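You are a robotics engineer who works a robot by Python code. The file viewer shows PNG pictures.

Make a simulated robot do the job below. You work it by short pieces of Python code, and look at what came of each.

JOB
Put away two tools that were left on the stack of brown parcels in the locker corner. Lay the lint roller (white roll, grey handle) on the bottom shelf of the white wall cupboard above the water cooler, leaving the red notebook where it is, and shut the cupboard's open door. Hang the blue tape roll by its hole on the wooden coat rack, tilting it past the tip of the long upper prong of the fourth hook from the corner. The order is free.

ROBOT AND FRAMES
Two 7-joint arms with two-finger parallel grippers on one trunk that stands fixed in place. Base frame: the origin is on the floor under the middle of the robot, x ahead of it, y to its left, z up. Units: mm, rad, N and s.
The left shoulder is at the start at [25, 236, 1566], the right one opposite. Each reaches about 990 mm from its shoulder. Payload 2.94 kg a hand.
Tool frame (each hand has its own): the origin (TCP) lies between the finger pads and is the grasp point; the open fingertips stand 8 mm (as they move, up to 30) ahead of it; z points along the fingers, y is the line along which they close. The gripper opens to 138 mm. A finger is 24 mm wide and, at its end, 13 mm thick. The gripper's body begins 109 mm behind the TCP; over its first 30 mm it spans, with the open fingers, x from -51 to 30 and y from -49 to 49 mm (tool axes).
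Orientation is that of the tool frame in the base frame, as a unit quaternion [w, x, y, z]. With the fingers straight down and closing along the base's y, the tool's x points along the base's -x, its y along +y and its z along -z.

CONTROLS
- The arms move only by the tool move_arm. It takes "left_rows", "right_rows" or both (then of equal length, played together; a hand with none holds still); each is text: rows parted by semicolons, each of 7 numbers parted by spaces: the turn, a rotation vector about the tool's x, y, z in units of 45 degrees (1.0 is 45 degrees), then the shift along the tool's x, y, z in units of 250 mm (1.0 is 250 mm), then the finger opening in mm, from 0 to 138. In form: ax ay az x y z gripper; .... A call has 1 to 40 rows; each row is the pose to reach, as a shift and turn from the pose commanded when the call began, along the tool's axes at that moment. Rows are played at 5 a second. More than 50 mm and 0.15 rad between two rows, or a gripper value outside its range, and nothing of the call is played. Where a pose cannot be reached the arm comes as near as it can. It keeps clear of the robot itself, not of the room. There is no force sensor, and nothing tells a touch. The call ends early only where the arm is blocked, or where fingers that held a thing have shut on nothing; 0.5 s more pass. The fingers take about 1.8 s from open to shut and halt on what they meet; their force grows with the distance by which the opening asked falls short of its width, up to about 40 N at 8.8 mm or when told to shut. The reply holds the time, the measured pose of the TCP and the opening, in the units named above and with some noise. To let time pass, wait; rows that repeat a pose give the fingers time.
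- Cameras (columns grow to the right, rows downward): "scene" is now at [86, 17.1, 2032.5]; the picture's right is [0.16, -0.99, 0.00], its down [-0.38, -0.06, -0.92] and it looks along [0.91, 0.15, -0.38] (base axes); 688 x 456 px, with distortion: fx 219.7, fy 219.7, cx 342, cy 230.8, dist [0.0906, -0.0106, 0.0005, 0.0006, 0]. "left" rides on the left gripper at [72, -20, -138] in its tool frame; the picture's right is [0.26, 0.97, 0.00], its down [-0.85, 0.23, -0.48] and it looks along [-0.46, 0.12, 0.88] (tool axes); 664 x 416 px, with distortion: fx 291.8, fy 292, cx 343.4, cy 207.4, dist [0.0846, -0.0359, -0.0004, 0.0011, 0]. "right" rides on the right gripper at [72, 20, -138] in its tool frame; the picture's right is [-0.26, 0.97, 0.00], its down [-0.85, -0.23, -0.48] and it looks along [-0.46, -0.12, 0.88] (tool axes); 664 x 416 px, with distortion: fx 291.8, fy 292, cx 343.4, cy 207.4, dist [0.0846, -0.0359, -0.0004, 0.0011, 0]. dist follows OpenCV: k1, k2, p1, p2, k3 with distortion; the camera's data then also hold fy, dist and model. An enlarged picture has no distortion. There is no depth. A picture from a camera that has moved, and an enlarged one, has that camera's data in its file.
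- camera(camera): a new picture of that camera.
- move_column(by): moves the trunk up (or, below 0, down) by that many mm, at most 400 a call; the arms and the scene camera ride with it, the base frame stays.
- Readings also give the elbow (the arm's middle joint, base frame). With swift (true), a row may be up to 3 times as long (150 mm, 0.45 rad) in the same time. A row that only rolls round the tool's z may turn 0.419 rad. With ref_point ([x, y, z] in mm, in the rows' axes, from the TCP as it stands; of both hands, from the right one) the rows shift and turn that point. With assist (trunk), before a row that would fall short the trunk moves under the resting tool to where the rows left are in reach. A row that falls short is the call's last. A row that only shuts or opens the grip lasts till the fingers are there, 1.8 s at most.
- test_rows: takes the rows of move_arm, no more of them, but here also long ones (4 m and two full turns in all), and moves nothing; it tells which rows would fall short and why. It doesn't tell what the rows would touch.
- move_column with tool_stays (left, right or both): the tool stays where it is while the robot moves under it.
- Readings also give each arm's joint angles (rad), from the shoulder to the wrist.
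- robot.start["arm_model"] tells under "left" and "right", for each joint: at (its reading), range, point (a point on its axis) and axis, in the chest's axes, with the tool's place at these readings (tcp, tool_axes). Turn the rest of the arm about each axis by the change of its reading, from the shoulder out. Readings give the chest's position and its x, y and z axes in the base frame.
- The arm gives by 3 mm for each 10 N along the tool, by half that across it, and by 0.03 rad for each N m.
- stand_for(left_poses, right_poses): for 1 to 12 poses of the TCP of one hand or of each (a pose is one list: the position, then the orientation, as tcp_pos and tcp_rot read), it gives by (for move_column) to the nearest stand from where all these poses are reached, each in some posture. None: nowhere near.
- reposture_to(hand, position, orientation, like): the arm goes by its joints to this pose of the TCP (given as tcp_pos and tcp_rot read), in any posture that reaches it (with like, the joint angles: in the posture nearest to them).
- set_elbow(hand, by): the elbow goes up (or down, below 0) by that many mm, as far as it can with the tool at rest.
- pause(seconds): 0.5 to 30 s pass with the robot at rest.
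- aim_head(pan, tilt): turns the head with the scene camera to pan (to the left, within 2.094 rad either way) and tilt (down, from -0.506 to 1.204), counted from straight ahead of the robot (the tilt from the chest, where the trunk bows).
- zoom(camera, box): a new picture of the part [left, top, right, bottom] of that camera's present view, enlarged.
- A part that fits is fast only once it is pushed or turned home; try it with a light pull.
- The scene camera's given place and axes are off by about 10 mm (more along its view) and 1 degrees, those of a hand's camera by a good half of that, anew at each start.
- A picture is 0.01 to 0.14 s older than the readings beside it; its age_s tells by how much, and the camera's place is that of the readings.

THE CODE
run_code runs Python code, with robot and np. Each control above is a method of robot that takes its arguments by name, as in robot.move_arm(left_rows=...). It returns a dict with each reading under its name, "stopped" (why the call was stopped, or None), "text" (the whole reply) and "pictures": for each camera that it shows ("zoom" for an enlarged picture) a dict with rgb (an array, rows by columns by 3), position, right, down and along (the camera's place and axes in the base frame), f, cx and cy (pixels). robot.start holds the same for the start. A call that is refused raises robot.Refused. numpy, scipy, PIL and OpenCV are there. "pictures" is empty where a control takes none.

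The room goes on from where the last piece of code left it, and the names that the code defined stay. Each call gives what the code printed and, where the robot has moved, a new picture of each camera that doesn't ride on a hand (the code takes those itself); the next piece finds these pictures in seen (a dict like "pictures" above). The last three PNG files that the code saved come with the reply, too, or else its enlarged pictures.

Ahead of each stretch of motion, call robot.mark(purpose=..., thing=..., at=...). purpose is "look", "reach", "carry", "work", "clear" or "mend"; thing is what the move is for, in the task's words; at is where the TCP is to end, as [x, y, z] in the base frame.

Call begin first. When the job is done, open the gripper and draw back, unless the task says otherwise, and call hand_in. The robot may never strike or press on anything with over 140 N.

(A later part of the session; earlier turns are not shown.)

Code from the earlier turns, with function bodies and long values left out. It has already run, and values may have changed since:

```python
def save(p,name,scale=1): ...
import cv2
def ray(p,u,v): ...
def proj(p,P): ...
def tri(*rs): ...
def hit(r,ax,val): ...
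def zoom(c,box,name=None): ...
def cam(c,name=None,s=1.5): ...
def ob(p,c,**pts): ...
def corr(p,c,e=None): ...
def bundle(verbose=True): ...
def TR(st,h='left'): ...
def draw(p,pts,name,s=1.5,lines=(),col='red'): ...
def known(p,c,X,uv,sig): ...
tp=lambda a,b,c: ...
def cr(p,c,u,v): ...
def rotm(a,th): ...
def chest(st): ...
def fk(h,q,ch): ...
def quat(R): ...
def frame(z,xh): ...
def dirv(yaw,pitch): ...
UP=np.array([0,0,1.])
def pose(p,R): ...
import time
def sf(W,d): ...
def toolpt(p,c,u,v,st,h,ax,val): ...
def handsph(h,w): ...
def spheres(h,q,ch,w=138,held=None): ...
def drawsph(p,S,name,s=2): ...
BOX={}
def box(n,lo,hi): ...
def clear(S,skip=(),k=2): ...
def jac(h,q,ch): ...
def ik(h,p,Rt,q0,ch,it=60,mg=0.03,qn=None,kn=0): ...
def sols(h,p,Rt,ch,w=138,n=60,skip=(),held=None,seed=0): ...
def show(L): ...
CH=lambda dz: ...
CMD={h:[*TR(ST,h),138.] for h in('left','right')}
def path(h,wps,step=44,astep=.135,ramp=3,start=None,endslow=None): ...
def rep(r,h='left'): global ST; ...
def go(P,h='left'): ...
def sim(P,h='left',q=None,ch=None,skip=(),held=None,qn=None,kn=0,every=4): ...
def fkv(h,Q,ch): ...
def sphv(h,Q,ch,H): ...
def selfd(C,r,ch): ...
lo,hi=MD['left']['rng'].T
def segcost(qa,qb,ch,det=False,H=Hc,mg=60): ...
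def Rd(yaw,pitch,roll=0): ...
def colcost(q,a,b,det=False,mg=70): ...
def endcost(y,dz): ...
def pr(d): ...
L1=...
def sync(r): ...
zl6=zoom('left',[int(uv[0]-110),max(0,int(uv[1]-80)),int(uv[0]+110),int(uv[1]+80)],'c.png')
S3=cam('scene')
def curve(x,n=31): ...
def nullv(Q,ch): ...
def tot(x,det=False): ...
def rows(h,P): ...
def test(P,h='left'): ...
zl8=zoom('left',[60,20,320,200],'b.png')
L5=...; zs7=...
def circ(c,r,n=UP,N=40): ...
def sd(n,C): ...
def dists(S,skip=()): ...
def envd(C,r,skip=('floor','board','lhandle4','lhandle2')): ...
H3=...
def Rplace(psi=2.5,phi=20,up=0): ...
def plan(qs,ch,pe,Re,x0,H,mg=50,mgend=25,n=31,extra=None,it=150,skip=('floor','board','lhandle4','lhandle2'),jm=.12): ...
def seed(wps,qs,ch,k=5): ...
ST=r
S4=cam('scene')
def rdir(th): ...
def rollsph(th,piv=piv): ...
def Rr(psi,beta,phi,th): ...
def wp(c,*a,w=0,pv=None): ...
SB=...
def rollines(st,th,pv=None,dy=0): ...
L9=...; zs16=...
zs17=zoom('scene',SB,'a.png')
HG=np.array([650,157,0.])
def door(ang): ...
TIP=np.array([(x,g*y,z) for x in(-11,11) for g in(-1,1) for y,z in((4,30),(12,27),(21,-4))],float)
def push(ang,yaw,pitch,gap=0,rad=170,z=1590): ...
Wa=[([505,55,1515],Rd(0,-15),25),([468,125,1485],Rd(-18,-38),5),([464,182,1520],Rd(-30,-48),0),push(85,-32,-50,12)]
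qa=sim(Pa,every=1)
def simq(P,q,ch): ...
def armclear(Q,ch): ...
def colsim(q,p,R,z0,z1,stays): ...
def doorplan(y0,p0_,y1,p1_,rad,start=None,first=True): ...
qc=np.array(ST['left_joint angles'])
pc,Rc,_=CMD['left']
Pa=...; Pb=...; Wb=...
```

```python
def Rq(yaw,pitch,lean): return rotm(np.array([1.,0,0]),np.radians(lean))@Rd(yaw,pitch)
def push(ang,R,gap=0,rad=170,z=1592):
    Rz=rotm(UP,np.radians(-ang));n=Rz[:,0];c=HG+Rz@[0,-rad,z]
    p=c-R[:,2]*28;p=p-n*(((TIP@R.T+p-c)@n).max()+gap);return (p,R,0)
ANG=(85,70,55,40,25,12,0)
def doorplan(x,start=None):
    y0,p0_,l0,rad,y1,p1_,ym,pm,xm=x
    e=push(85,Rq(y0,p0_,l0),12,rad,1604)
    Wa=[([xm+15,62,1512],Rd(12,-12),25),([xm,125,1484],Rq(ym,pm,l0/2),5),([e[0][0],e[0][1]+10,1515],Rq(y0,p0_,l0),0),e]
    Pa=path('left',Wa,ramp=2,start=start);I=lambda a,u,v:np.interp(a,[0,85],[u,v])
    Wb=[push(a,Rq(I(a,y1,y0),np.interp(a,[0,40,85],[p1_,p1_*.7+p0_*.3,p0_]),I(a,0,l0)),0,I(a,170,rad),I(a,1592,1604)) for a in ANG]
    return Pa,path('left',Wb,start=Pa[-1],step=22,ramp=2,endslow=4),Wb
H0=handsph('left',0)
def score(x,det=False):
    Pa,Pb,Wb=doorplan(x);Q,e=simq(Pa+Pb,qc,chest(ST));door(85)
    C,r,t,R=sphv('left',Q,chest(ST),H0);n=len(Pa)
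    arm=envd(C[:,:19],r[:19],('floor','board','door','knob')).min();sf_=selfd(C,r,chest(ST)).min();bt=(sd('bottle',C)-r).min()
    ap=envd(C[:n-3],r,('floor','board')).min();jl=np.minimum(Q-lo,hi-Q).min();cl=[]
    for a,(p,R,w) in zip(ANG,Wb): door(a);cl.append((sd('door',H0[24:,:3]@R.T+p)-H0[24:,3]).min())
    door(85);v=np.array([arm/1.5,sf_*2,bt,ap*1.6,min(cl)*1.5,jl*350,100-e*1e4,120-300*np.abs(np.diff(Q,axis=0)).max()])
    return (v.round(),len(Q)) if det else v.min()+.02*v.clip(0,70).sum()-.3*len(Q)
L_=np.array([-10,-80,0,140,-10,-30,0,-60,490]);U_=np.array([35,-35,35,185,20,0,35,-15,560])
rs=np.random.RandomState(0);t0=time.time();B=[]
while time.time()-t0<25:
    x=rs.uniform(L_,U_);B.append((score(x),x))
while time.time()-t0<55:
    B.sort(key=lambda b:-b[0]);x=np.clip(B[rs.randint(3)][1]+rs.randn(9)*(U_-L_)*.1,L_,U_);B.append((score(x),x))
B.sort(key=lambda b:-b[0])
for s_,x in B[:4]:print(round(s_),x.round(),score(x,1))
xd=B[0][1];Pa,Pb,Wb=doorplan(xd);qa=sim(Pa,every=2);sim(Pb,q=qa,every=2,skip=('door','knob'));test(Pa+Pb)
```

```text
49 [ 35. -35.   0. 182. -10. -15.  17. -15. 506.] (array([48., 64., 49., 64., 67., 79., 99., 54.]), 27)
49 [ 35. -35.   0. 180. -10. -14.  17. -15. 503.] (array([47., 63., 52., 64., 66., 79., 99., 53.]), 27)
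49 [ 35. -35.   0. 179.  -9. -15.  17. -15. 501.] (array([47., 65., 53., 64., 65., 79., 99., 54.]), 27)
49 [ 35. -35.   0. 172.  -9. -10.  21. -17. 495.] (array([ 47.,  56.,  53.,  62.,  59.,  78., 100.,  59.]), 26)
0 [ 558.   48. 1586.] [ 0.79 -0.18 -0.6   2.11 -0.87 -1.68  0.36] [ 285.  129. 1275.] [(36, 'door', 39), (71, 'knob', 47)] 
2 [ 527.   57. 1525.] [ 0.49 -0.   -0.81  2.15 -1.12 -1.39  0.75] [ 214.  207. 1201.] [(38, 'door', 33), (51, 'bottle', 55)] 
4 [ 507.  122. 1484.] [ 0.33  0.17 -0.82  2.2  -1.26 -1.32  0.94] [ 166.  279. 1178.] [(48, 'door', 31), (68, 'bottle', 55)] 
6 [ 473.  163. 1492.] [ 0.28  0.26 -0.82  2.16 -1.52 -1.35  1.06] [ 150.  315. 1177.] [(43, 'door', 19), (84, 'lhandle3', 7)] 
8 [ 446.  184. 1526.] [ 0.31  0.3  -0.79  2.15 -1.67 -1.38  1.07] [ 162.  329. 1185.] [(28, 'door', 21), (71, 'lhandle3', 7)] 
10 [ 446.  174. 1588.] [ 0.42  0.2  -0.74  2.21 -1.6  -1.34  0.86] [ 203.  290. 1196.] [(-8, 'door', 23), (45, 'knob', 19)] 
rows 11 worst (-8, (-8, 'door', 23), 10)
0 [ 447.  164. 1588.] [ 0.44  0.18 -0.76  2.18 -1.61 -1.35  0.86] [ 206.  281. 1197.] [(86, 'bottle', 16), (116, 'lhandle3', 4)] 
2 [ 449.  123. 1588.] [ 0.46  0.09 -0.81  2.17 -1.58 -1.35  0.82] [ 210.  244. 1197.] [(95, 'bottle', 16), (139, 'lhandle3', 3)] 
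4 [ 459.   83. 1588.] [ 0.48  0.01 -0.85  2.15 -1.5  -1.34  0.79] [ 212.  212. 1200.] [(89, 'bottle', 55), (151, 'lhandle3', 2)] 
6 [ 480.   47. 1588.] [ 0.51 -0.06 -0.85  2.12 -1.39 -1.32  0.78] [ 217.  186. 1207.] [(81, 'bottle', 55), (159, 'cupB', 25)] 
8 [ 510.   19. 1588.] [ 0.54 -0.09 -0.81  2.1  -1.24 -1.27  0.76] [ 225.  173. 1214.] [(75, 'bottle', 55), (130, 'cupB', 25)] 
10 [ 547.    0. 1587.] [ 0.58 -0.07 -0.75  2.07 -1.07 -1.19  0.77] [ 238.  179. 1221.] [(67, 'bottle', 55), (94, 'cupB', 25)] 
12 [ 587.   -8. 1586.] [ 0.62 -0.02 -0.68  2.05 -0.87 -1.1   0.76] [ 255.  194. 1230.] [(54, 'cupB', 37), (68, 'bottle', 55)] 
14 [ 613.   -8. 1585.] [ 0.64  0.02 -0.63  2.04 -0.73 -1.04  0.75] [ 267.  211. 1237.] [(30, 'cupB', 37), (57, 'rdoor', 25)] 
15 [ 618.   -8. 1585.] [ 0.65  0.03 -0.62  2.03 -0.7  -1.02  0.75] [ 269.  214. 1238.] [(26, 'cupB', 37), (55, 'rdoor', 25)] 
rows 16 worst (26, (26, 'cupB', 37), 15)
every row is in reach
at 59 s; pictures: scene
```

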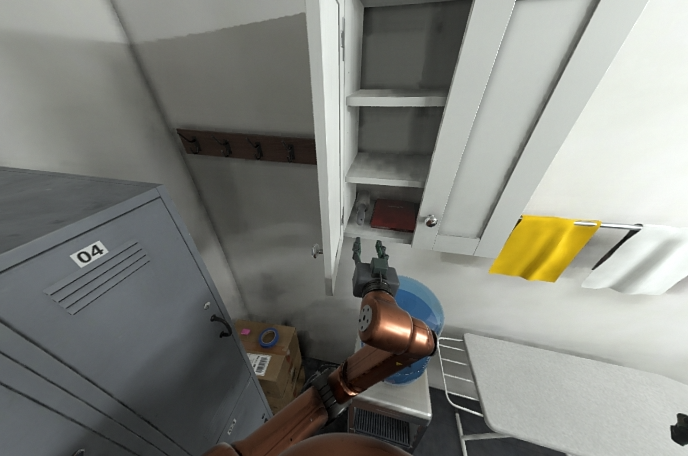

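```python
def push(ang,R,gap=0,rad=170,z=1592):
    Rz=rotm(UP,np.radians(-ang));n=Rz[:,0];c=HG+Rz@[0,-rad,z]
    p=c-R[:,2]*28;p=p-n*(((TIP@R.T+p-c)@n).max());door(ang)
    if ang>20:
        while (sd('door',H0[:,:3]@R.T+p)-H0[:,3]).min()<-1: p=p-n
    door(85);return (p-n*gap,R,0)
def doorplan(x,start=None):
    y0,p0_,l0,rad,y1,p1_,ym,pm,xm=x
    e=push(85,Rq(y0,p0_,l0),16,rad,1592)
    Wa=[([xm+15,62,1512],Rd(12,-12),25),([xm,125,1484],Rq(ym,pm,l0/2),5),([e[0][0],e[0][1]+6,1515],Rq(y0,p0_,l0),0),e]
    Pa=path('left',Wa,ramp=2,start=start);I=lambda a,u,v:np.interp(a,[0,85],[u,v])
    Wb=[push(a,Rq(I(a,y1,y0),np.interp(a,[0,40,85],[p1_,p1_*.7+p0_*.3,p0_]),I(a,0,l0)),0,I(a,170,rad),1592) for a in ANG]
    return Pa,path('left',Wb,start=Pa[-1],step=22,ramp=2,endslow=4),Wb
L_=np.array([5,-60,0,140,-10,-30,0,-45,490]);U_=np.array([24,-35,1,180,20,0,35,-15,560])
t0=time.time();B=[]
while time.time()-t0<12:
    x=rs.uniform(L_,U_);B.append((score(x),x))
while time.time()-t0<30:
    B.sort(key=lambda b:-b[0]);x=np.clip(B[rs.randint(3)][1]+rs.randn(9)*(U_-L_)*.1,L_,U_);B.append((score(x),x))
B.sort(key=lambda b:-b[0])
for s_,x in B[:3]:print(round(s_),x.round(),score(x,1))
xd=B[0][1];Pa,Pb,Wb=doorplan(xd);qa=sim(Pa,every=1);sim(Pb,q=qa,every=3,skip=('door','knob'));test(Pa+Pb)
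for a,(p,R,w) in zip(ANG,Wb):
    door(a);S=np.c_[H0[:,:3]@R.T+p,H0[:,3]];c=clear(S,k=2);print(a,c,S[c[0][2]].round())
door(85)
```

```text
29 [ 24. -36.   1. 168. -10. -19.   2. -15. 540.] (array([28., 67., 30., 48., 64., 78., 99., 51.]), 27)
28 [ 24. -35.   1. 157.  -5. -17.   3. -15. 545.] (array([29., 57., 28., 45., 50., 79., 99., 51.]), 27)
28 [ 24. -35.   1. 160.  -5. -12.   3. -15. 539.] (array([28., 35., 32., 51., 53., 79., 99., 52.]), 27)
0 [ 565.   48. 1586.] [ 0.8  -0.17 -0.6   2.07 -0.88 -1.68  0.37] [ 288.  128. 1278.] [(36, 'door', 39), (65, 'cupB', 25)] 
1 [ 563.   51. 1557.] [ 0.66 -0.1  -0.69  2.07 -0.99 -1.53  0.57] [ 260.  163. 1241.] [(37, 'door', 39), (66, 'cupB', 25)] 
2 [ 558.   58. 1523.] [ 0.53  0.   -0.76  2.06 -1.1  -1.37  0.8 ] [ 228.  209. 1210.] [(30, 'bottle', 55), (41, 'door', 33)] 
3 [ 550.   86. 1495.] [ 0.4   0.16 -0.77  2.16 -1.08 -1.21  0.93] [ 193.  275. 1189.] [(34, 'bottle', 55), (37, 'door', 47)] 
4 [ 540.  126. 1484.] [ 0.3   0.33 -0.73  2.27 -1.   -1.07  1.01] [ 159.  343. 1187.] [(48, 'door', 31), (58, 'lhandle3', 7)] 
5 [ 516.  155. 1487.] [ 0.22  0.37 -0.71  2.27 -1.18 -1.03  1.11] [ 130.  360. 1182.] [(43, 'lhandle3', 7), (44, 'door', 19)] 
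6 [ 496.  172. 1491.] [ 0.17  0.37 -0.7   2.25 -1.36 -1.03  1.19] [ 113.  363. 1179.] [(43, 'door', 19), (43, 'lhandle3', 7)] 
7 [ 477.  185. 1498.] [ 0.15  0.38 -0.69  2.22 -1.52 -1.07  1.25] [ 105.  364. 1177.] [(44, 'lhandle3', 7), (47, 'door', 19)] 
8 [ 458.  197. 1511.] [ 0.16  0.37 -0.68  2.21 -1.64 -1.12  1.27] [ 106.  362. 1177.] [(45, 'lhandle3', 7), (47, 'door', 21)] 
9 [ 457.  195. 1554.] [ 0.22  0.31 -0.65  2.27 -1.56 -1.09  1.11] [ 132.  339. 1177.] [(24, 'door', 23), (61, 'lhandle3', 7)] 
10 [ 457.  191. 1575.] [ 0.27  0.27 -0.65  2.29 -1.52 -1.09  1.02] [ 149.  324. 1179.] [(8, 'door', 24), (61, 'knob', 19)] 
rows 11 worst (8, (8, 'door', 24), 10)
0 [ 458.  181. 1575.] [ 0.28  0.25 -0.66  2.27 -1.53 -1.09  1.01] [ 153.  315. 1178.] [(81, 'lhandle3', 7), (102, 'locker', 7)] 
3 [ 462.  118. 1577.] [ 0.33  0.12 -0.76  2.23 -1.5  -1.11  0.92] [ 167.  261. 1177.] [(93, 'bottle', 55), (129, 'lhandle3', 4)] 
6 [ 484.   60. 1579.] [ 0.39 -0.   -0.8   2.18 -1.38 -1.1   0.85] [ 183.  214. 1185.] [(73, 'bottle', 55), (150, 'lhandle3', 2)] 
9 [ 528.   16. 1581.] [ 0.47 -0.05 -0.75  2.11 -1.18 -1.05  0.81] [ 206.  191. 1200.] [(58, 'bottle', 55), (111, 'cupB', 25)] 
12 [ 587.   -6. 1582.] [ 0.56 -0.02 -0.66  2.03 -0.95 -0.95  0.82] [ 237.  199. 1217.] [(54, 'cupB', 37), (56, 'bottle', 55)] 
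15 [ 618.   -9. 1583.] [ 0.6   0.02 -0.61  1.99 -0.81 -0.9   0.81] [ 254.  212. 1227.] [(26, 'cupB', 37), (51, 'bottle', 16)] 
rows 16 worst (26, (26, 'cupB', 37), 15)
every row is in reach
85 [(-1, 'door', 4), (59, 'knob', 12)] [ 427.  149. 1552.   12.]
70 [(-1, 'door', 8), (59, 'knob', 12)] [ 464.  100. 1570.   11.]
55 [(0, 'door', 6), (58, 'knob', 0)] [ 503.   64. 1584.    8.]
40 [(1, 'door', 6), (57, 'knob', 0)] [ 530.   28. 1585.    8.]
25 [(1, 'door', 6), (55, 'bottle', 36)] [ 567.    0. 1585.    8.]
12 [(2, 'door', 6), (56, 'bottle', 36)] [ 604.  -14. 1585.    8.]
0 [(2, 'door', 18), (26, 'cupB', 18)] [ 640.   -6. 1585.    8.]
at 59 s; pictures: scene
```

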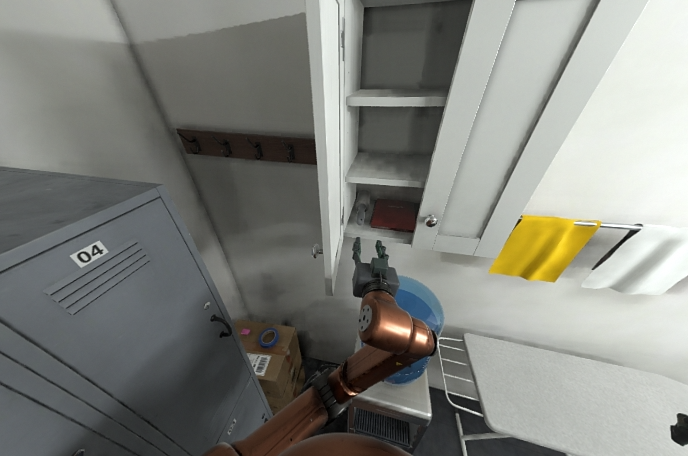

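```python
xd=np.array([28,-35,0,170,-8,-15,14,-15,518.]);print(score(xd,1))
Pa,Pb,Wb=doorplan(xd);qa=sim(Pa,every=2)
if score(xd,1)[0].min()>27 and test(Pa+Pb):
    robot.mark(purpose="reach",thing="cupboard's open door",at=Pa[-1][0].tolist())
    go(Pa);print('pred',qa);cam('scene','a.png')
    if np.abs(qa-ST['left_joint angles']).max()<.2 and not ST['stopped']:
        robot.mark(purpose="work",thing="shut the cupboard's door",at=Pb[-1][0].tolist())
        door(0);go(Pb)
        L10=cam('left','b.png');zs18=zoom('scene',SB,'c.png')
```

```text
(array([25., 66., 38., 60., 61., 79., 98., 58.]), 27)
0 [ 561.   48. 1587.] [ 0.8  -0.18 -0.6   2.1  -0.87 -1.68  0.36] [ 286.  128. 1277.] [(36, 'door', 39), (70, 'cupB', 25)] 
2 [ 541.   56. 1530.] [ 0.52 -0.02 -0.78  2.12 -1.08 -1.4   0.73] [ 224.  200. 1208.] [(37, 'door', 33), (48, 'bottle', 55)] 
4 [ 522.  112. 1486.] [ 0.34  0.17 -0.8   2.19 -1.2  -1.28  0.94] [ 172.  280. 1181.] [(47, 'door', 31), (58, 'bottle', 55)] 
6 [ 487.  168. 1491.] [ 0.25  0.31 -0.78  2.21 -1.41 -1.25  1.1 ] [ 141.  337. 1179.] [(44, 'door', 19), (64, 'lhandle3', 7)] 
8 [ 455.  200. 1517.] [ 0.24  0.39 -0.75  2.2  -1.61 -1.28  1.19] [ 137.  365. 1187.] [(37, 'lhandle3', 7), (46, 'door', 21)] 
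10 [ 455.  194. 1576.] [ 0.35  0.31 -0.71  2.27 -1.51 -1.25  0.98] [ 178.  333. 1192.] [(5, 'door', 24), (61, 'knob', 19)] 
rows 11 worst (5, (5, 'door', 24), 10)
at 59 s; pictures: none, as the robot has not moved
```

```python
h1=hit(cr(S3,'scene',8,153),1,494);h2=hit(cr(S3,'scene',86,205),1,494);print(h1,h2)
xh=(h1[0]+h2[0])/2;box('lhandle3',[xh-15,440,1270],[xh+15,500,1400]);box('lhandle4',[xh-15,440,380],[xh+15,500,560])
xd=np.array([27,-37,0,178,-8,-15,15,-15,512.]);sc=score(xd,1);print(sc)
Pa,Pb,Wb=doorplan(xd);qa=sim(Pa,every=2)
if sc[0].min()>24 and test(Pa+Pb):
    robot.mark(purpose="reach",thing="cupboard's open door",at=Pa[-1][0].tolist())
    go(Pa);print('pred',qa);cam('scene','a.png')
    if np.abs(qa-ST['left_joint angles']).max()<.2 and not ST['stopped']:
        robot.mark(purpose="work",thing="shut the cupboard's door",at=Pb[-1][0].tolist())
        door(0);go(Pb)
        L10=cam('left','b.png');zs18=zoom('scene',SB,'c.png')
```

```text
[ 101.792  494.    1379.98 ] [  99.465  494.    1289.553]
(array([20., 65., 42., 65., 73., 78., 99., 58.]), 27)
0 [ 560.   48. 1587.] [ 0.8  -0.18 -0.6   2.1  -0.87 -1.69  0.36] [ 286.  128. 1276.] [(36, 'door', 39), (71, 'cupB', 25)] 
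2 [ 535.   56. 1529.] [ 0.51 -0.02 -0.79  2.14 -1.09 -1.41  0.73] [ 221.  201. 1207.] [(37, 'door', 33), (51, 'bottle', 55)] 
4 [ 515.  113. 1486.] [ 0.34  0.17 -0.82  2.19 -1.22 -1.3   0.94] [ 171.  278. 1180.] [(47, 'door', 31), (61, 'bottle', 55)] 
6 [ 481.  168. 1490.] [ 0.25  0.32 -0.8   2.21 -1.44 -1.26  1.11] [ 139.  339. 1179.] [(44, 'door', 19), (65, 'lhandle3', 7)] 
8 [ 447.  199. 1516.] [ 0.23  0.43 -0.76  2.21 -1.64 -1.28  1.24] [ 134.  378. 1190.] [(30, 'lhandle3', 7), (42, 'locker', 7)] 
10 [ 447.  193. 1575.] [ 0.33  0.35 -0.72  2.28 -1.54 -1.24  1.02] [ 173.  346. 1194.] [(11, 'door', 24), (59, 'knob', 19)] 
rows 11 worst (11, (11, 'door', 24), 10)
at 59 s; pictures: none, as the robot has not moved
```

```python
xd=np.array([33,-35,0,178,-8,-15,17,-15,512.]);sc=score(xd,1);print(sc)
Pa,Pb,Wb=doorplan(xd);qa=sim(Pa,every=2)
for a,(p,R,w) in zip(ANG,Wb):
    door(a);S=np.c_[H0[:,:3]@R.T+p,H0[:,3]];c=clear(S,k=2);print(a,c,S[c[0][2]].round())
door(85)
if sc[0].min()>26 and test(Pa+Pb):
    robot.mark(purpose="reach",thing="cupboard's open door",at=Pa[-1][0].tolist())
    go(Pa);print('pred',qa);cam('scene','a.png')
    if np.abs(qa-ST['left_joint angles']).max()<.2 and not ST['stopped']:
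        robot.mark(purpose="work",thing="shut the cupboard's door",at=Pb[-1][0].tolist())
        door(0);go(Pb)
        L10=cam('left','b.png');zs18=zoom('scene',SB,'c.png')
```

```text
(array([35., 65., 42., 64., 64., 79., 99., 57.]), 28)
0 [ 560.   48. 1587.] [ 0.79 -0.18 -0.6   2.1  -0.86 -1.68  0.35] [ 286.  128. 1276.] [(36, 'door', 39), (71, 'cupB', 25)] 
2 [ 535.   56. 1529.] [ 0.51 -0.01 -0.79  2.14 -1.09 -1.4   0.73] [ 220.  203. 1205.] [(37, 'door', 33), (51, 'bottle', 55)] 
4 [ 515.  114. 1485.] [ 0.34  0.15 -0.81  2.18 -1.24 -1.32  0.94] [ 171.  272. 1179.] [(47, 'door', 31), (59, 'bottle', 55)] 
6 [ 481.  169. 1490.] [ 0.27  0.28 -0.8   2.18 -1.46 -1.32  1.07] [ 147.  322. 1177.] [(46, 'door', 19), (81, 'lhandle3', 7)] 
8 [ 448.  203. 1516.] [ 0.26  0.36 -0.76  2.18 -1.65 -1.35  1.14] [ 145.  354. 1185.] [(49, 'door', 21), (52, 'lhandle3', 7)] 
10 [ 448.  197. 1576.] [ 0.37  0.28 -0.72  2.25 -1.56 -1.31  0.93] [ 184.  321. 1193.] [(6, 'door', 24), (61, 'knob', 19)] 
rows 11 worst (6, (6, 'door', 24), 10)
85 [(0, 'door', 4), (58, 'knob', 0)] [ 422.  149. 1554.   12.]
70 [(0, 'door', 4), (57, 'knob', 12)] [ 419.   85. 1559.   12.]
55 [(0, 'door', 8), (56, 'knob', 0)] [ 475.   48. 1573.   11.]
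40 [(1, 'door', 6), (55, 'knob', 0)] [ 527.   24. 1585.    8.]
25 [(1, 'door', 6), (56, 'knob', 0)] [ 566.   -3. 1585.    8.]
12 [(1, 'door', 6), (56, 'knob', 0)] [ 604.  -16. 1585.    8.]
0 [(1, 'door', 18), (26, 'cupB', 18)] [ 641.   -6. 1585.    8.]
every row is in reach
t 61.7 stopped None | tcp [ 446.2  197.5 1577.5] err [-1.3  1.   1.6] rot err [-0.002  0.004 -0.002] w 0.1 
 q [0.384, 0.295, -0.735, 2.255, -1.548, -1.34, 0.92] elbow [190.8, 327.5, 1196.3] chest [0.5, -0.6, 1524.2] [0.0005, 0.0, 1.0] [(5, 'door', 24), (59, 'knob', 19)]
pred [ 0.367  0.282 -0.72   2.247 -1.563 -1.314  0.931]
t 65.5 stopped None | tcp [ 617.9   -8.  1587.4] err [-0.   1.2  2.6] rot err [-0.003  0.002  0.001] w 0.1 
 q [0.67, 0.03, -0.635, 2.016, -0.745, -1.061, 0.778] elbow [273.8, 214.4, 1243.5] chest [0.9, -1.0, 1524.2] [0.0007, -0.0003, 1.0] [(2, 'door', 37), (29, 'cupB', 37)]
at 66 s; pictures: scene, a.png, b.png, c.png
```

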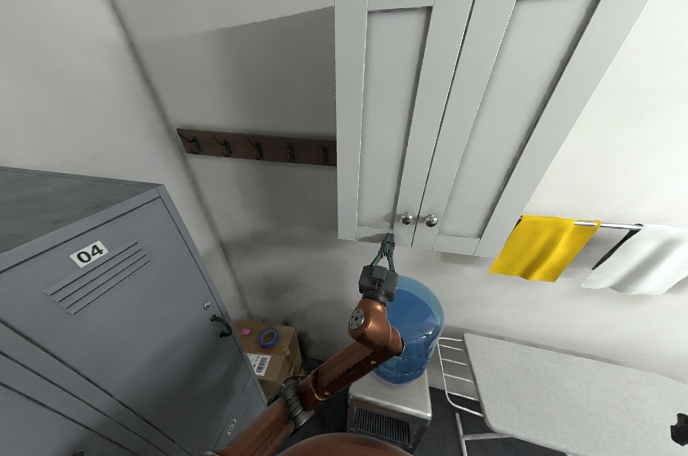

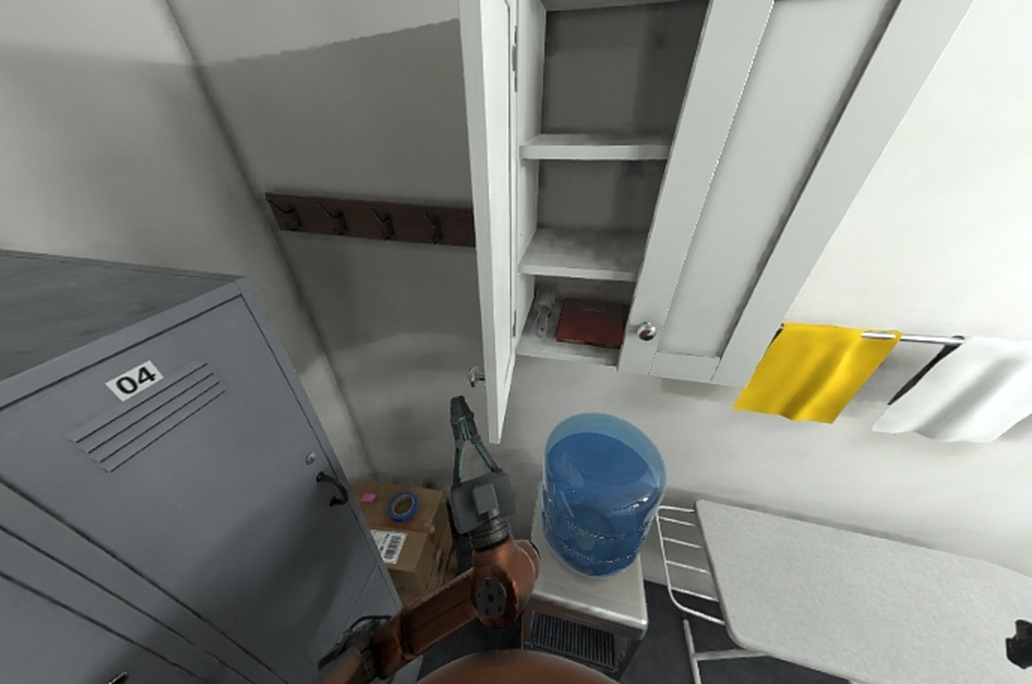

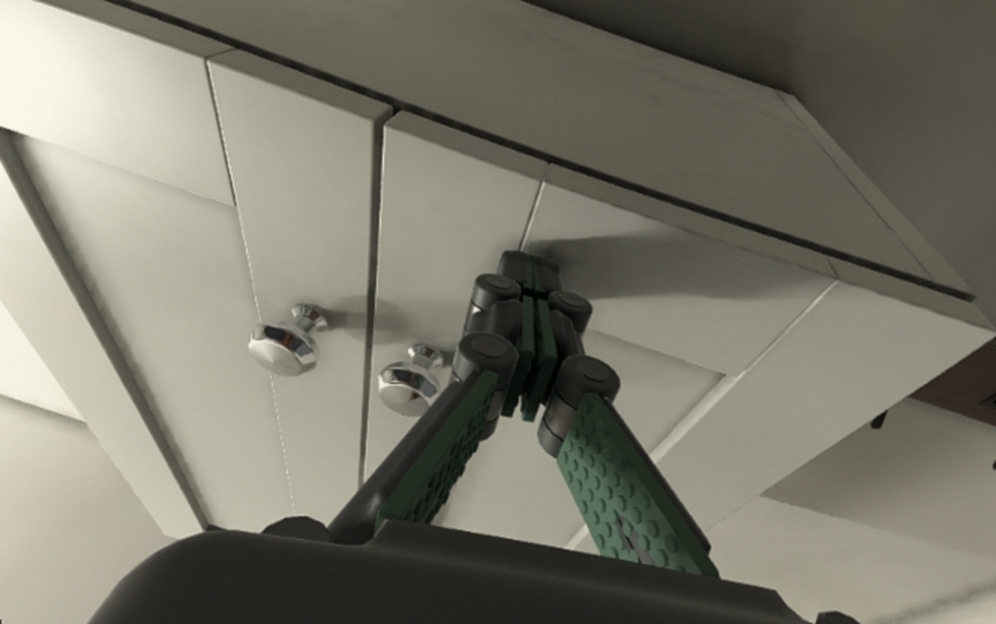

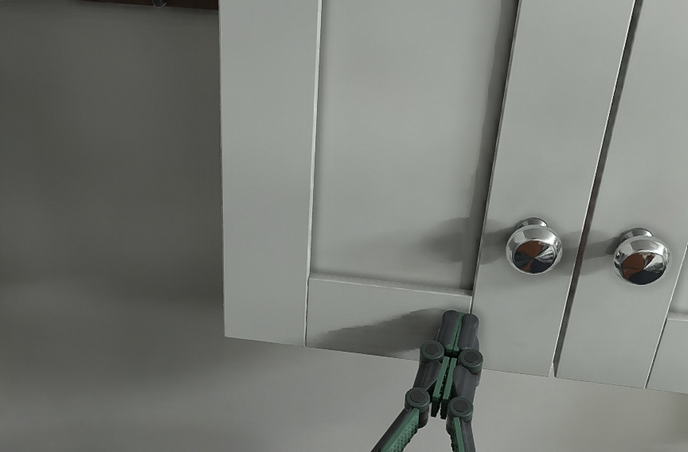

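```python
zl18=zoom('left',[205,40,315,120],'a.png')
zs19=zoom('scene',[170,105,345,190],'b.png')
uv=proj(corr(S4,'scene'),[900,420,1770])[0]
zs20=zoom('scene',[int(uv[0]-57),int(uv[1]-38),int(uv[0]+57),int(uv[1]+38)])
def bright(p,name,g=2.5,s=1.5):
    q=dict(p);q['rgb']=np.clip(255*(p['rgb']/255.)**(1/g),0,255).astype('uint8');save(q,name,s);return q
bright(zs20,'c.png',1.8);
```

```text
at 66 s; pictures: a.png, b.png, c.png
```

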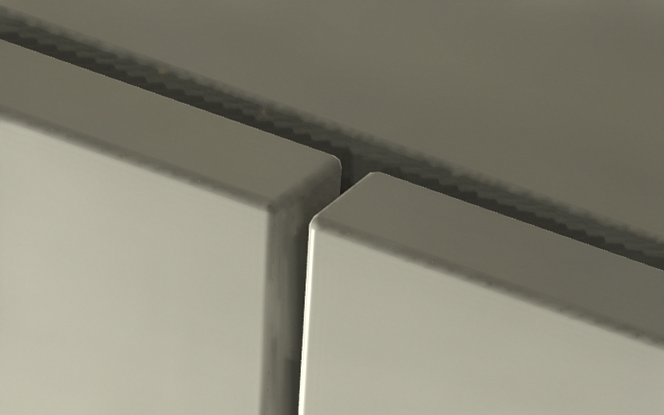

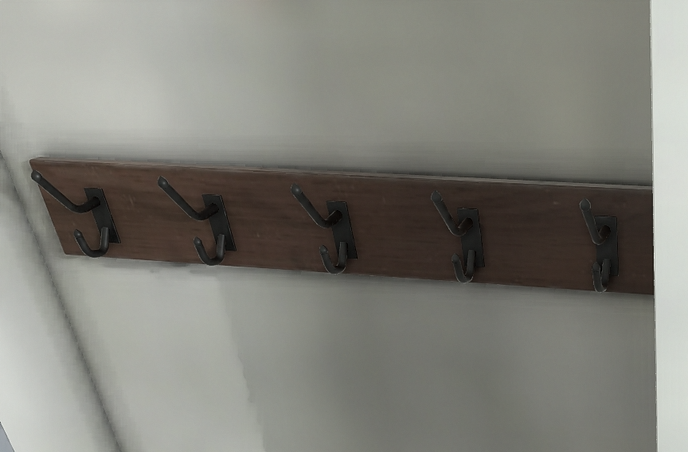

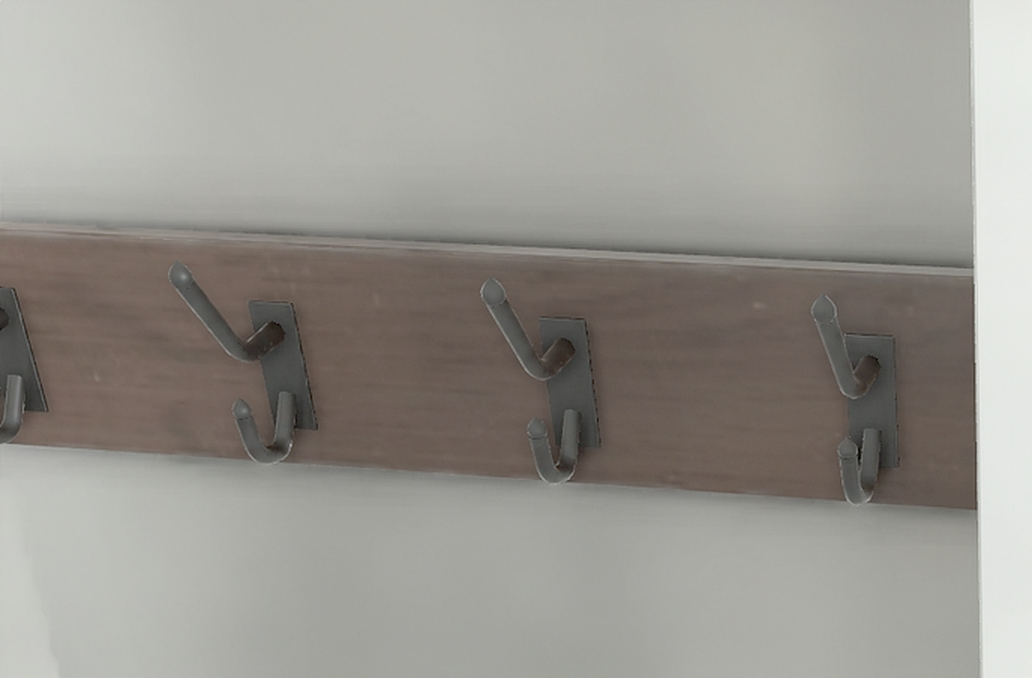

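```python
f=lambda u,v:cr(zs20,'scene',u/1.5,v/1.5)
print('hook3 lower tip',tri(f(241,409),cr(L1,'left',932/1.5,543/1.5)),'plate top corner',tri(f(292,303),cr(L1,'left',941/1.5,610/1.5)),'root',tri(f(275,333),cr(L1,'left',942/1.5,590/1.5)))
for X in(912,920):
    root=hit(f(565,350),0,X);y=root[1]
    print(X,'root',root.round(),{n:hit(f(*uv),1,y).round().tolist() for n,uv in dict(bend=(542,369),mid=(515,330),tip=(492,293),top=(491,279),ltip=(536,428),lbot=(556,477)).items()},'plate',hit(f(541,317),0,X).round(),hit(f(601,446),0,X).round(),'n',hit(f(275,333),0,X).round(),hit(f(870,366),0,X).round(),'board',hit(f(560,255),0,X).round(),hit(f(590,486),0,X).round())
zt=685.5
O=np.array([hit(cr(zl6,'left',*uv),2,zt) for uv in((238,270),(335,263),(284,319))]);print(O)
print('tape h',hit(cr(zl8,'left',375,217),2,660.5),hit(cr(zl8,'left',350,263),2,zt))
Ls=[circ([715.5,614,z],r) for z,r in((zt,57),(660.5,57),(zt,38))]
draw(corr(zl8,'left'),[],'a.png',1.3,Ls);draw(corr(zs7,'scene'),[],'b.png',1.3,Ls);draw(corr(L5,'left'),[],'c.png',1.5,Ls)
```

```text
hook3 lower tip (array([ 428.405,  294.678, 1916.92 ]), [48.0, 48.0]) plate top corner (array([  90.286,   71.032, 2028.941]), [44.3, 44.3]) root (array([ 205.531,  142.243, 1996.38 ]), [45.1, 45.1])
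912 root [ 912.  402. 1764.] {'bend': [886.0, 402.0, 1763.0], 'mid': [865.0, 402.0, 1784.0], 'tip': [849.0, 402.0, 1802.0], 'top': [850.0, 402.0, 1807.0], 'ltip': [872.0, 402.0, 1742.0], 'lbot': [885.0, 402.0, 1717.0]} plate [ 912.  411. 1777.] [ 912.  391. 1723.] n [ 912.  540. 1764.] [ 912.  265. 1765.] board [ 912.  399. 1803.] [ 912.  399. 1705.]
920 root [ 920.  406. 1762.] {'bend': [894.0, 406.0, 1761.0], 'mid': [873.0, 406.0, 1782.0], 'tip': [856.0, 406.0, 1800.0], 'top': [857.0, 406.0, 1806.0], 'ltip': [880.0, 406.0, 1740.0], 'lbot': [893.0, 406.0, 1714.0]} plate [ 920.  415. 1775.] [ 920.  394. 1720.] n [ 920.  545. 1762.] [ 920.  267. 1762.] board [ 920.  403. 1801.] [ 920.  402. 1702.]
[[707.497 556.114 685.5  ]
 [718.596 667.891 685.5  ]
 [774.017 607.813 685.5  ]]
tape h [728.853 560.548 660.5  ] [732.832 562.056 685.5  ]
at 66 s; pictures: a.png, b.png, c.png
```

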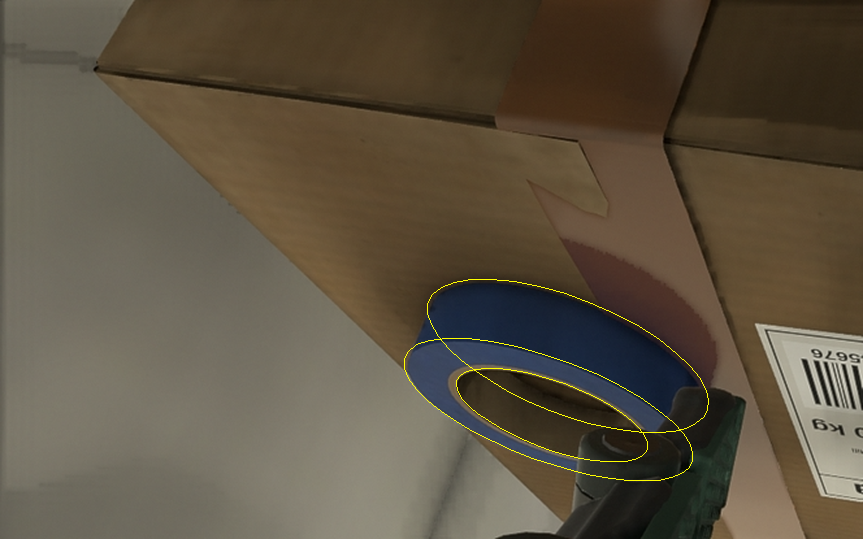

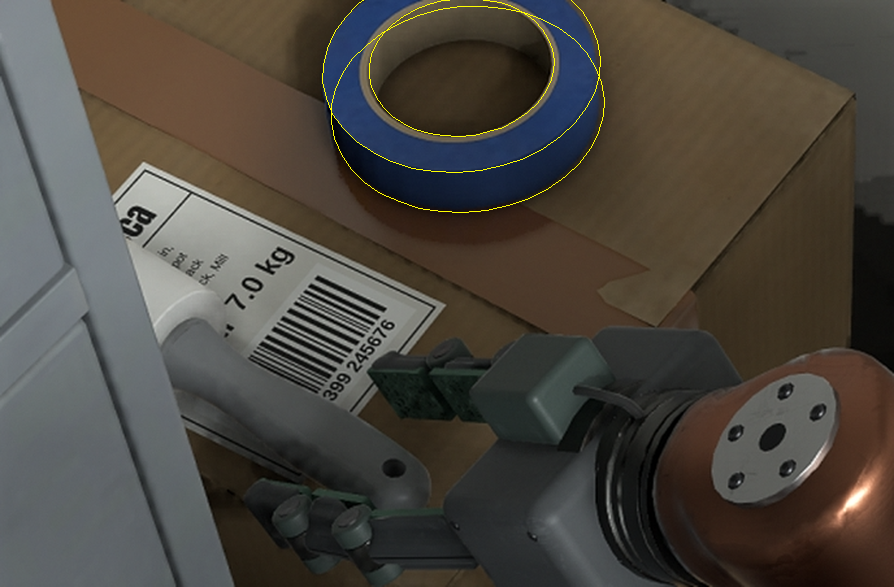

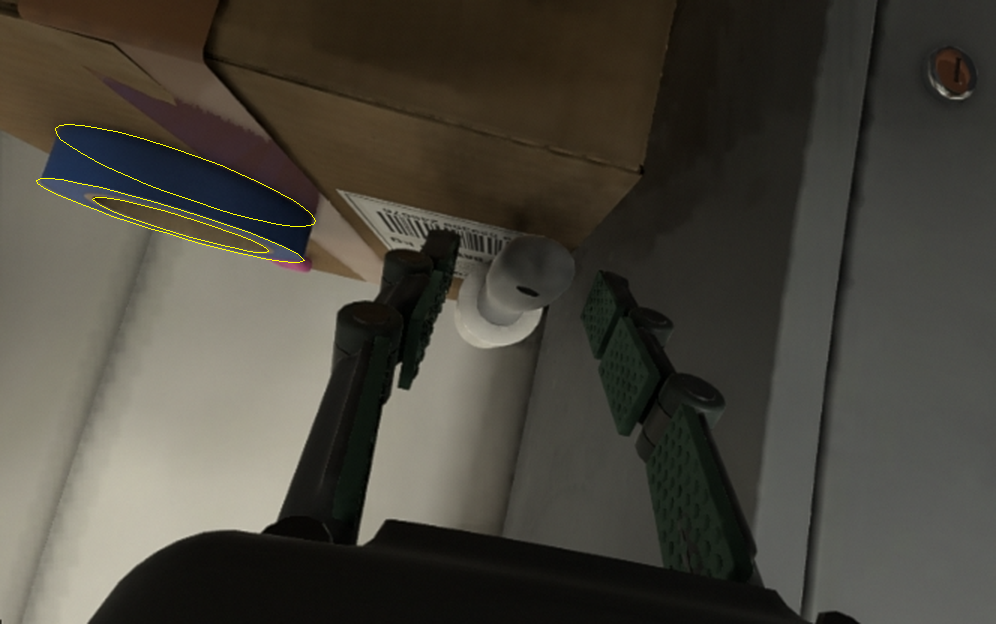

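```python
sync(ST);qs=np.array(ST['left_joint angles']);chl=chest(ST)
Rt=Rd(55,60);w_t=112.5;dzt=np.sqrt(57**2-(w_t/2+12-34)**2)-np.sqrt(57**2-47**2);print('tip',8+dzt)
pt=np.array([715.5,614,660.5+7.5])-Rt@[4,0,8+dzt];print(pt)
phov=pt-Rt[:,2]*40+[0,0,50]
P=path('left',[([575,60,1570],Rd(5,-10),10),([570,260,1450],Rd(25,12),60),([640,470,1270],Rd(45,42),138),(phov+[0,0,400],Rt,138)],ramp=2);q=sim(P,every=2);test(P)
ch4=(np.array([45.5,0,1124.5]),rotm([0,1,0],.126))
q2,e=ik('left',phov,Rt,q,ch4);print(q2,e,clear(spheres('left',q2,ch4),k=4))
q3,e=ik('left',pt,Rt,q2,ch4);print(q3,e,clear(spheres('left',q3,ch4),k=4))
```

```text
tip 21.313426139844623
[711.374 608.108 688.458]
0 [ 604.    8. 1584.] [ 0.65  0.02 -0.65  2.06 -0.78 -1.14  0.75] [ 269.  209. 1238.] [(15, 'door', 37), (37, 'cupB', 37)] 
2 [ 574.   82. 1562.] [ 0.59  0.   -0.64  2.17 -0.89 -1.36  0.65] [ 250.  206. 1224.] [(42, 'door', 25), (60, 'cupB', 25)] 
4 [ 571.  157. 1521.] [ 0.52  0.02 -0.55  2.22 -0.87 -1.48  0.58] [ 233.  220. 1211.] [(46, 'door', 19), (62, 'cupB', 19)] 
6 [ 570.  228. 1473.] [ 0.46  0.05 -0.44  2.26 -0.81 -1.56  0.54] [ 214.  237. 1199.] [(94, 'door', 21), (101, 'cupB', 19)] 
8 [ 573.  297. 1422.] [ 0.41  0.07 -0.29  2.24 -0.72 -1.61  0.54] [ 200.  252. 1192.] [(123, 'bottle', 16), (136, 'lhandle3', 3)] 
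10 [ 592.  360. 1368.] [ 0.41  0.09 -0.13  2.14 -0.61 -1.63  0.55] [ 202.  264. 1193.] [(105, 'lhandle', 41), (114, 'locker', 35)] 
12 [ 618.  421. 1313.] [ 0.45  0.12  0.01  1.95 -0.51 -1.63  0.59] [ 219.  278. 1203.] [(80, 'locker', 41), (97, 'lhandle', 54)] 
14 [ 645.  482. 1260.] [ 0.52  0.18  0.14  1.71 -0.42 -1.61  0.63] [ 245.  297. 1222.] [(89, 'locker', 41), (90, 'lhandle', 18)] 
16 [ 675.  545. 1210.] [ 0.64  0.26  0.25  1.39 -0.31 -1.56  0.67] [ 281.  324. 1256.] [(48, 'lhandle', 10), (89, 'locker', 7)] 
18 [ 700.  592. 1173.] [ 0.77  0.36  0.3   1.04 -0.22 -1.47  0.7 ] [ 316.  349. 1302.] [(16, 'lhandle', 9), (61, 'locker', 10)] 
rows 19 worst (15, (15, 'door', 37), 0)
every row is in reach
[ 0.763  0.356  0.352  1.284 -0.21  -1.583  0.66 ] 3.831036606658983e-06 [(60, 'locker', 10), (101, 'parcel', 37), (165, 'wall', 19), (186, 'lhandle3', 0)]
[ 0.74   0.363  0.334  1.061 -0.195 -1.349  0.721] 4.433784111650566e-06 [(17, 'parcel', 37), (52, 'locker', 10), (154, 'wall', 19), (186, 'lhandle3', 0)]
at 66 s; pictures: scene
```

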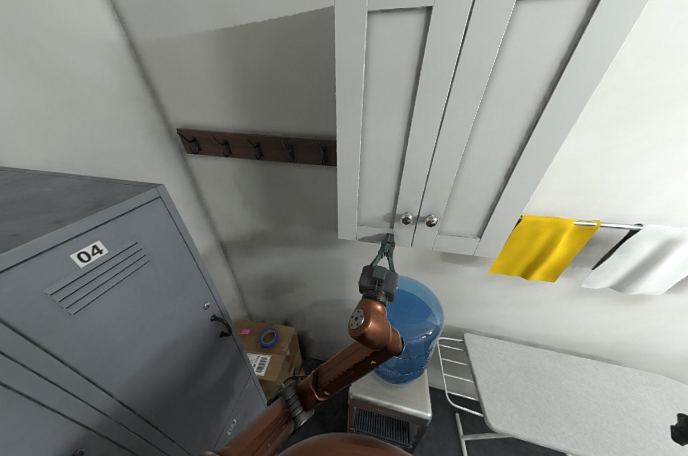

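```python
Rt=Rd(60,60)
P=path('left',[([575,60,1570],Rd(5,-10),10),([575,260,1450],Rd(25,14),60),([665,490,1215],Rd(55,52),138)],ramp=2);q=sim(P,every=3)
q2,e=ik('left',P[-1][0]-[0,0,400],P[-1][1],q,ch4);print(q2,e,clear(spheres('left',q2,ch4),k=4),colcost(q,0,-400,1))
if test(P):
    robot.mark(purpose="reach",thing="blue tape roll",at=[712,609,688])
    go(P)
    zs21=zoom('scene',SB,'c.png')
    r=robot.move_column(by=-400);sync(r);rep(r)
    L11=cam('left');draw(corr(L11,'left'),[],'a.png',1.5,[circ([715.5,614,z],r_) for z,r_ in((685,56.3),(660.5,56.3),(685,38))])
    S5=cam('scene');uv=proj(corr(S5,'scene'),[900,404,1770])[0];print(uv)
    zs22=zoom('scene',[int(uv[0]-57),max(0,int(uv[1]-38)),int(uv[0]+57),max(76,int(uv[1]+38))]);bright(zs22,'b.png',1.8)
```

```text
0 [ 605.    8. 1584.] [ 0.65  0.02 -0.65  2.06 -0.78 -1.13  0.75] [ 269.  209. 1238.] [(15, 'door', 37), (37, 'cupB', 37)] 
3 [ 575.  116. 1546.] [ 0.57  0.01 -0.59  2.19 -0.87 -1.42  0.61] [ 245.  210. 1220.] [(40, 'door', 19), (57, 'cupB', 25)] 
6 [ 575.  221. 1479.] [ 0.49  0.03 -0.43  2.25 -0.79 -1.58  0.52] [ 224.  230. 1205.] [(84, 'door', 19), (91, 'cupB', 19)] 
9 [ 581.  318. 1403.] [ 0.43  0.05 -0.22  2.2  -0.67 -1.65  0.53] [ 209.  247. 1196.] [(124, 'bottle', 16), (135, 'lhandle', 41)] 
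12 [ 612.  405. 1319.] [ 0.47  0.08  0.01  1.97 -0.55 -1.68  0.59] [ 224.  261. 1205.] [(98, 'locker', 41), (106, 'lhandle', 54)] 
15 [ 657.  479. 1230.] [ 0.6   0.14  0.19  1.55 -0.45 -1.65  0.73] [ 268.  281. 1237.] [(105, 'lhandle', 10), (105, 'locker', 41)] 
16 [ 665.  490. 1215.] [ 0.63  0.16  0.21  1.46 -0.44 -1.63  0.75] [ 278.  285. 1246.] [(97, 'lhandle', 10), (111, 'locker', 41)] 
rows 17 worst (15, (15, 'door', 37), 0)
[ 0.659  0.162  0.233  1.645 -0.438 -1.711  0.712] 6.490849066945482e-07 [(111, 'locker', 41), (143, 'parcel', 37), (156, 'cooler', 6), (186, 'lhandle3', 0)] 97.0
every row is in reach
t 69.6 stopped None | tcp [ 666.2  489.2 1215.2] err [ 1.2 -0.8  0.2] rot err [0.005 0.001 0.003] w 137.6 
 q [0.639, 0.154, 0.216, 1.45, -0.449, -1.63, 0.752] elbow [278.3, 286.2, 1249.0] chest [-0.3, -0.6, 1523.6] [0.0005, -0.0003, 1.0] [(98, 'lhandle', 10), (112, 'locker', 41)]
t 75.3 stopped None | tcp [666.8 490.9 816. ] err [0. 0. 0.] rot err [0. 0. 0.] w 137.6 
 q [0.714, 0.052, 0.367, 1.62, -0.567, -1.641, 0.599] elbow [306.9, 244.7, 825.0] chest [45.6, -0.9, 1123.5] [0.1253, -0.0001, 0.9921] [(113, 'locker', 41), (114, 'cooler', 6)]
[244.72  -28.795]
at 75 s; pictures: scene, c.png, a.png, b.png
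```

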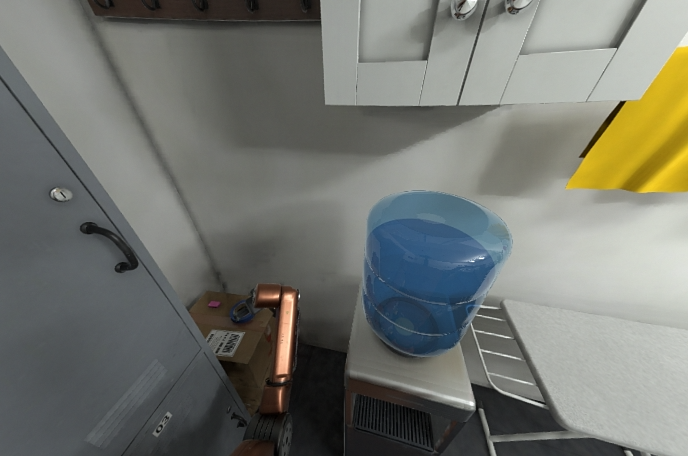

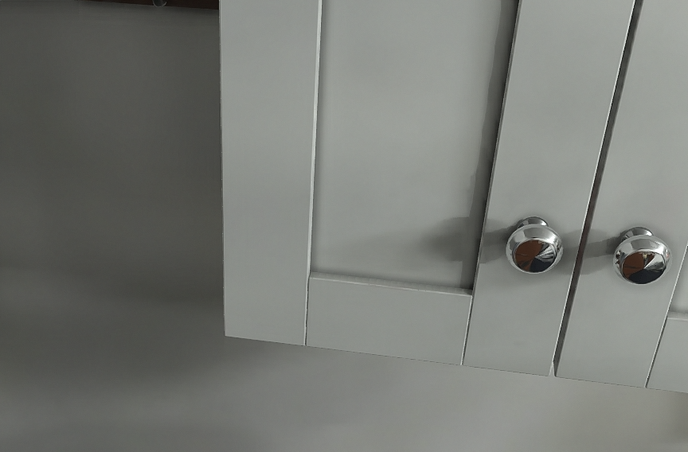

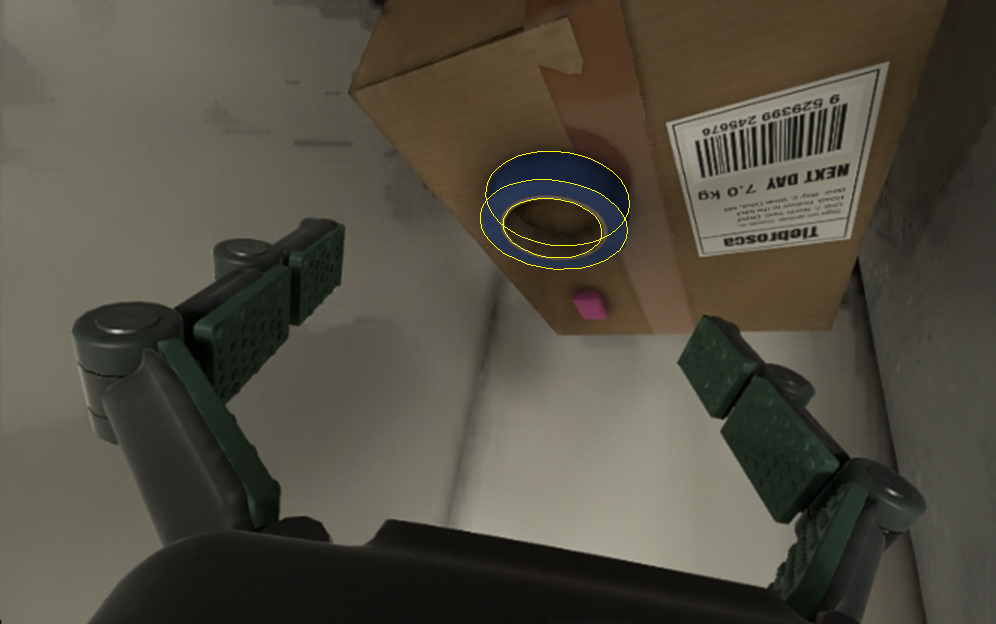

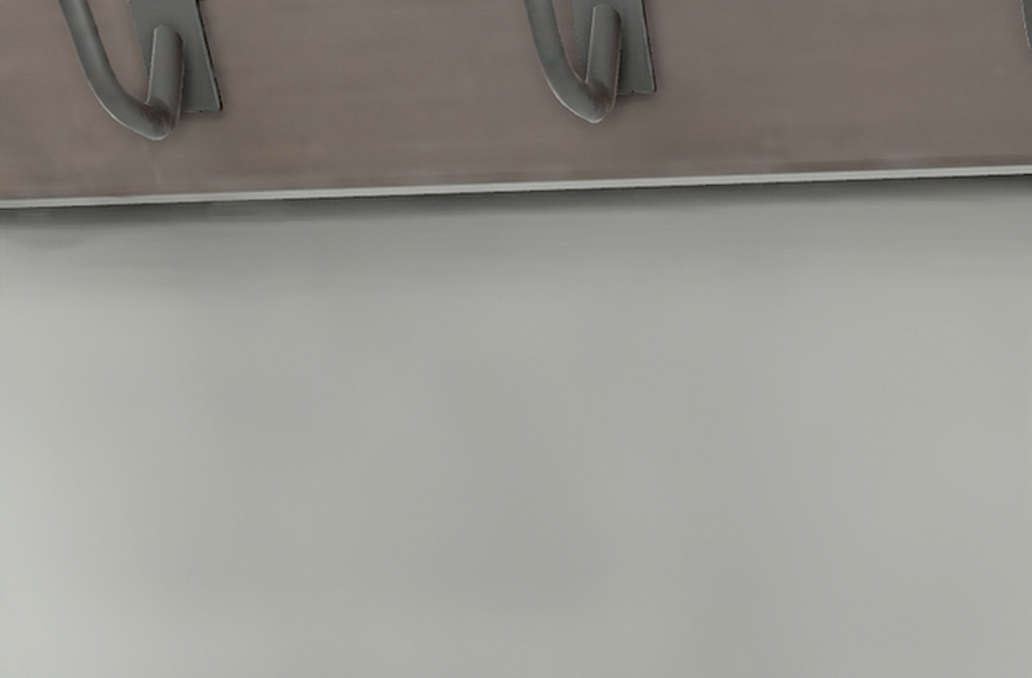

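```python
print('plate BR',tri(f(600,446),cr(zs22,'scene',656/1.5,91/1.5)),tri(f(316,429),cr(zs22,'scene',221/1.5,109/1.5)))
Rt=Rd(60,60);ct=np.array([715.3,614,660.5]);pt=ct+[0,0,7.5]-Rt@[3.5,0,19.5]
P=path('left',[(pt-Rt[:,2]*35+[0,0,15],Rt,138),(pt,Rt,138)],ramp=2,step=38,endslow=3);sim(P,every=2)
def tapelines(c,n): return [circ(np.array(c)+np.array(n)*z,r_,n) for z,r_ in((12.2,56.3),(-12.2,56.3),(12.2,38),(-12.2,38))]
if test(P):
    robot.mark(purpose="reach",thing="blue tape roll",at=pt.tolist())
    go(P)
    L12=cam('left');draw(corr(L12,'left'),[],'a.png',1.5,tapelines(ct+[0,0,12.2],UP))
    uv=proj(corr(S5,'scene'),ct)[0];TB=[int(uv[0]-40),int(uv[1]-30),int(uv[0]+40),int(uv[1]+30)];zoom('scene',TB,'b.png')
```

```text
plate BR (array([ 931.326,  400.145, 1716.496]), [0.3, 0.3]) (array([ 929.913,  539.911, 1716.172]), [0.1, 0.1])
0 [672. 506. 810.] [ 0.74  0.08  0.4   1.57 -0.54 -1.64  0.6 ] [315. 256. 831.] [(118, 'locker', 41), (119, 'cooler', 6)] 
2 [690. 561. 773.] [ 0.8   0.19  0.49  1.33 -0.45 -1.57  0.64] [337. 292. 854.] [(101, 'parcel', 37), (113, 'locker', 11)] 
4 [706. 599. 719.] [ 0.82  0.27  0.51  1.1  -0.4  -1.41  0.69] [344. 318. 867.] [(47, 'parcel', 37), (85, 'locker', 10)] 
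6 [712. 608. 687.] [ 0.82  0.29  0.5   0.98 -0.39 -1.32  0.72] [344. 325. 869.] [(15, 'parcel', 37), (78, 'locker', 10)] 
rows 7 worst (15, (15, 'parcel', 37), 6)
every row is in reach
t 77.3 stopped None | tcp [710.3 608.5 685.7] err [-1.6  0.3 -0.9] rot err [-0.007  0.004 -0.002] w 137.6 
 q [0.82, 0.284, 0.51, 0.979, -0.382, -1.316, 0.717] elbow [346.1, 324.9, 870.0] chest [45.7, -0.8, 1123.4] [0.1254, -0.0001, 0.9921] [(11, 'parcel', 37), (78, 'locker', 10)]
at 77 s; pictures: scene, a.png, b.png
```

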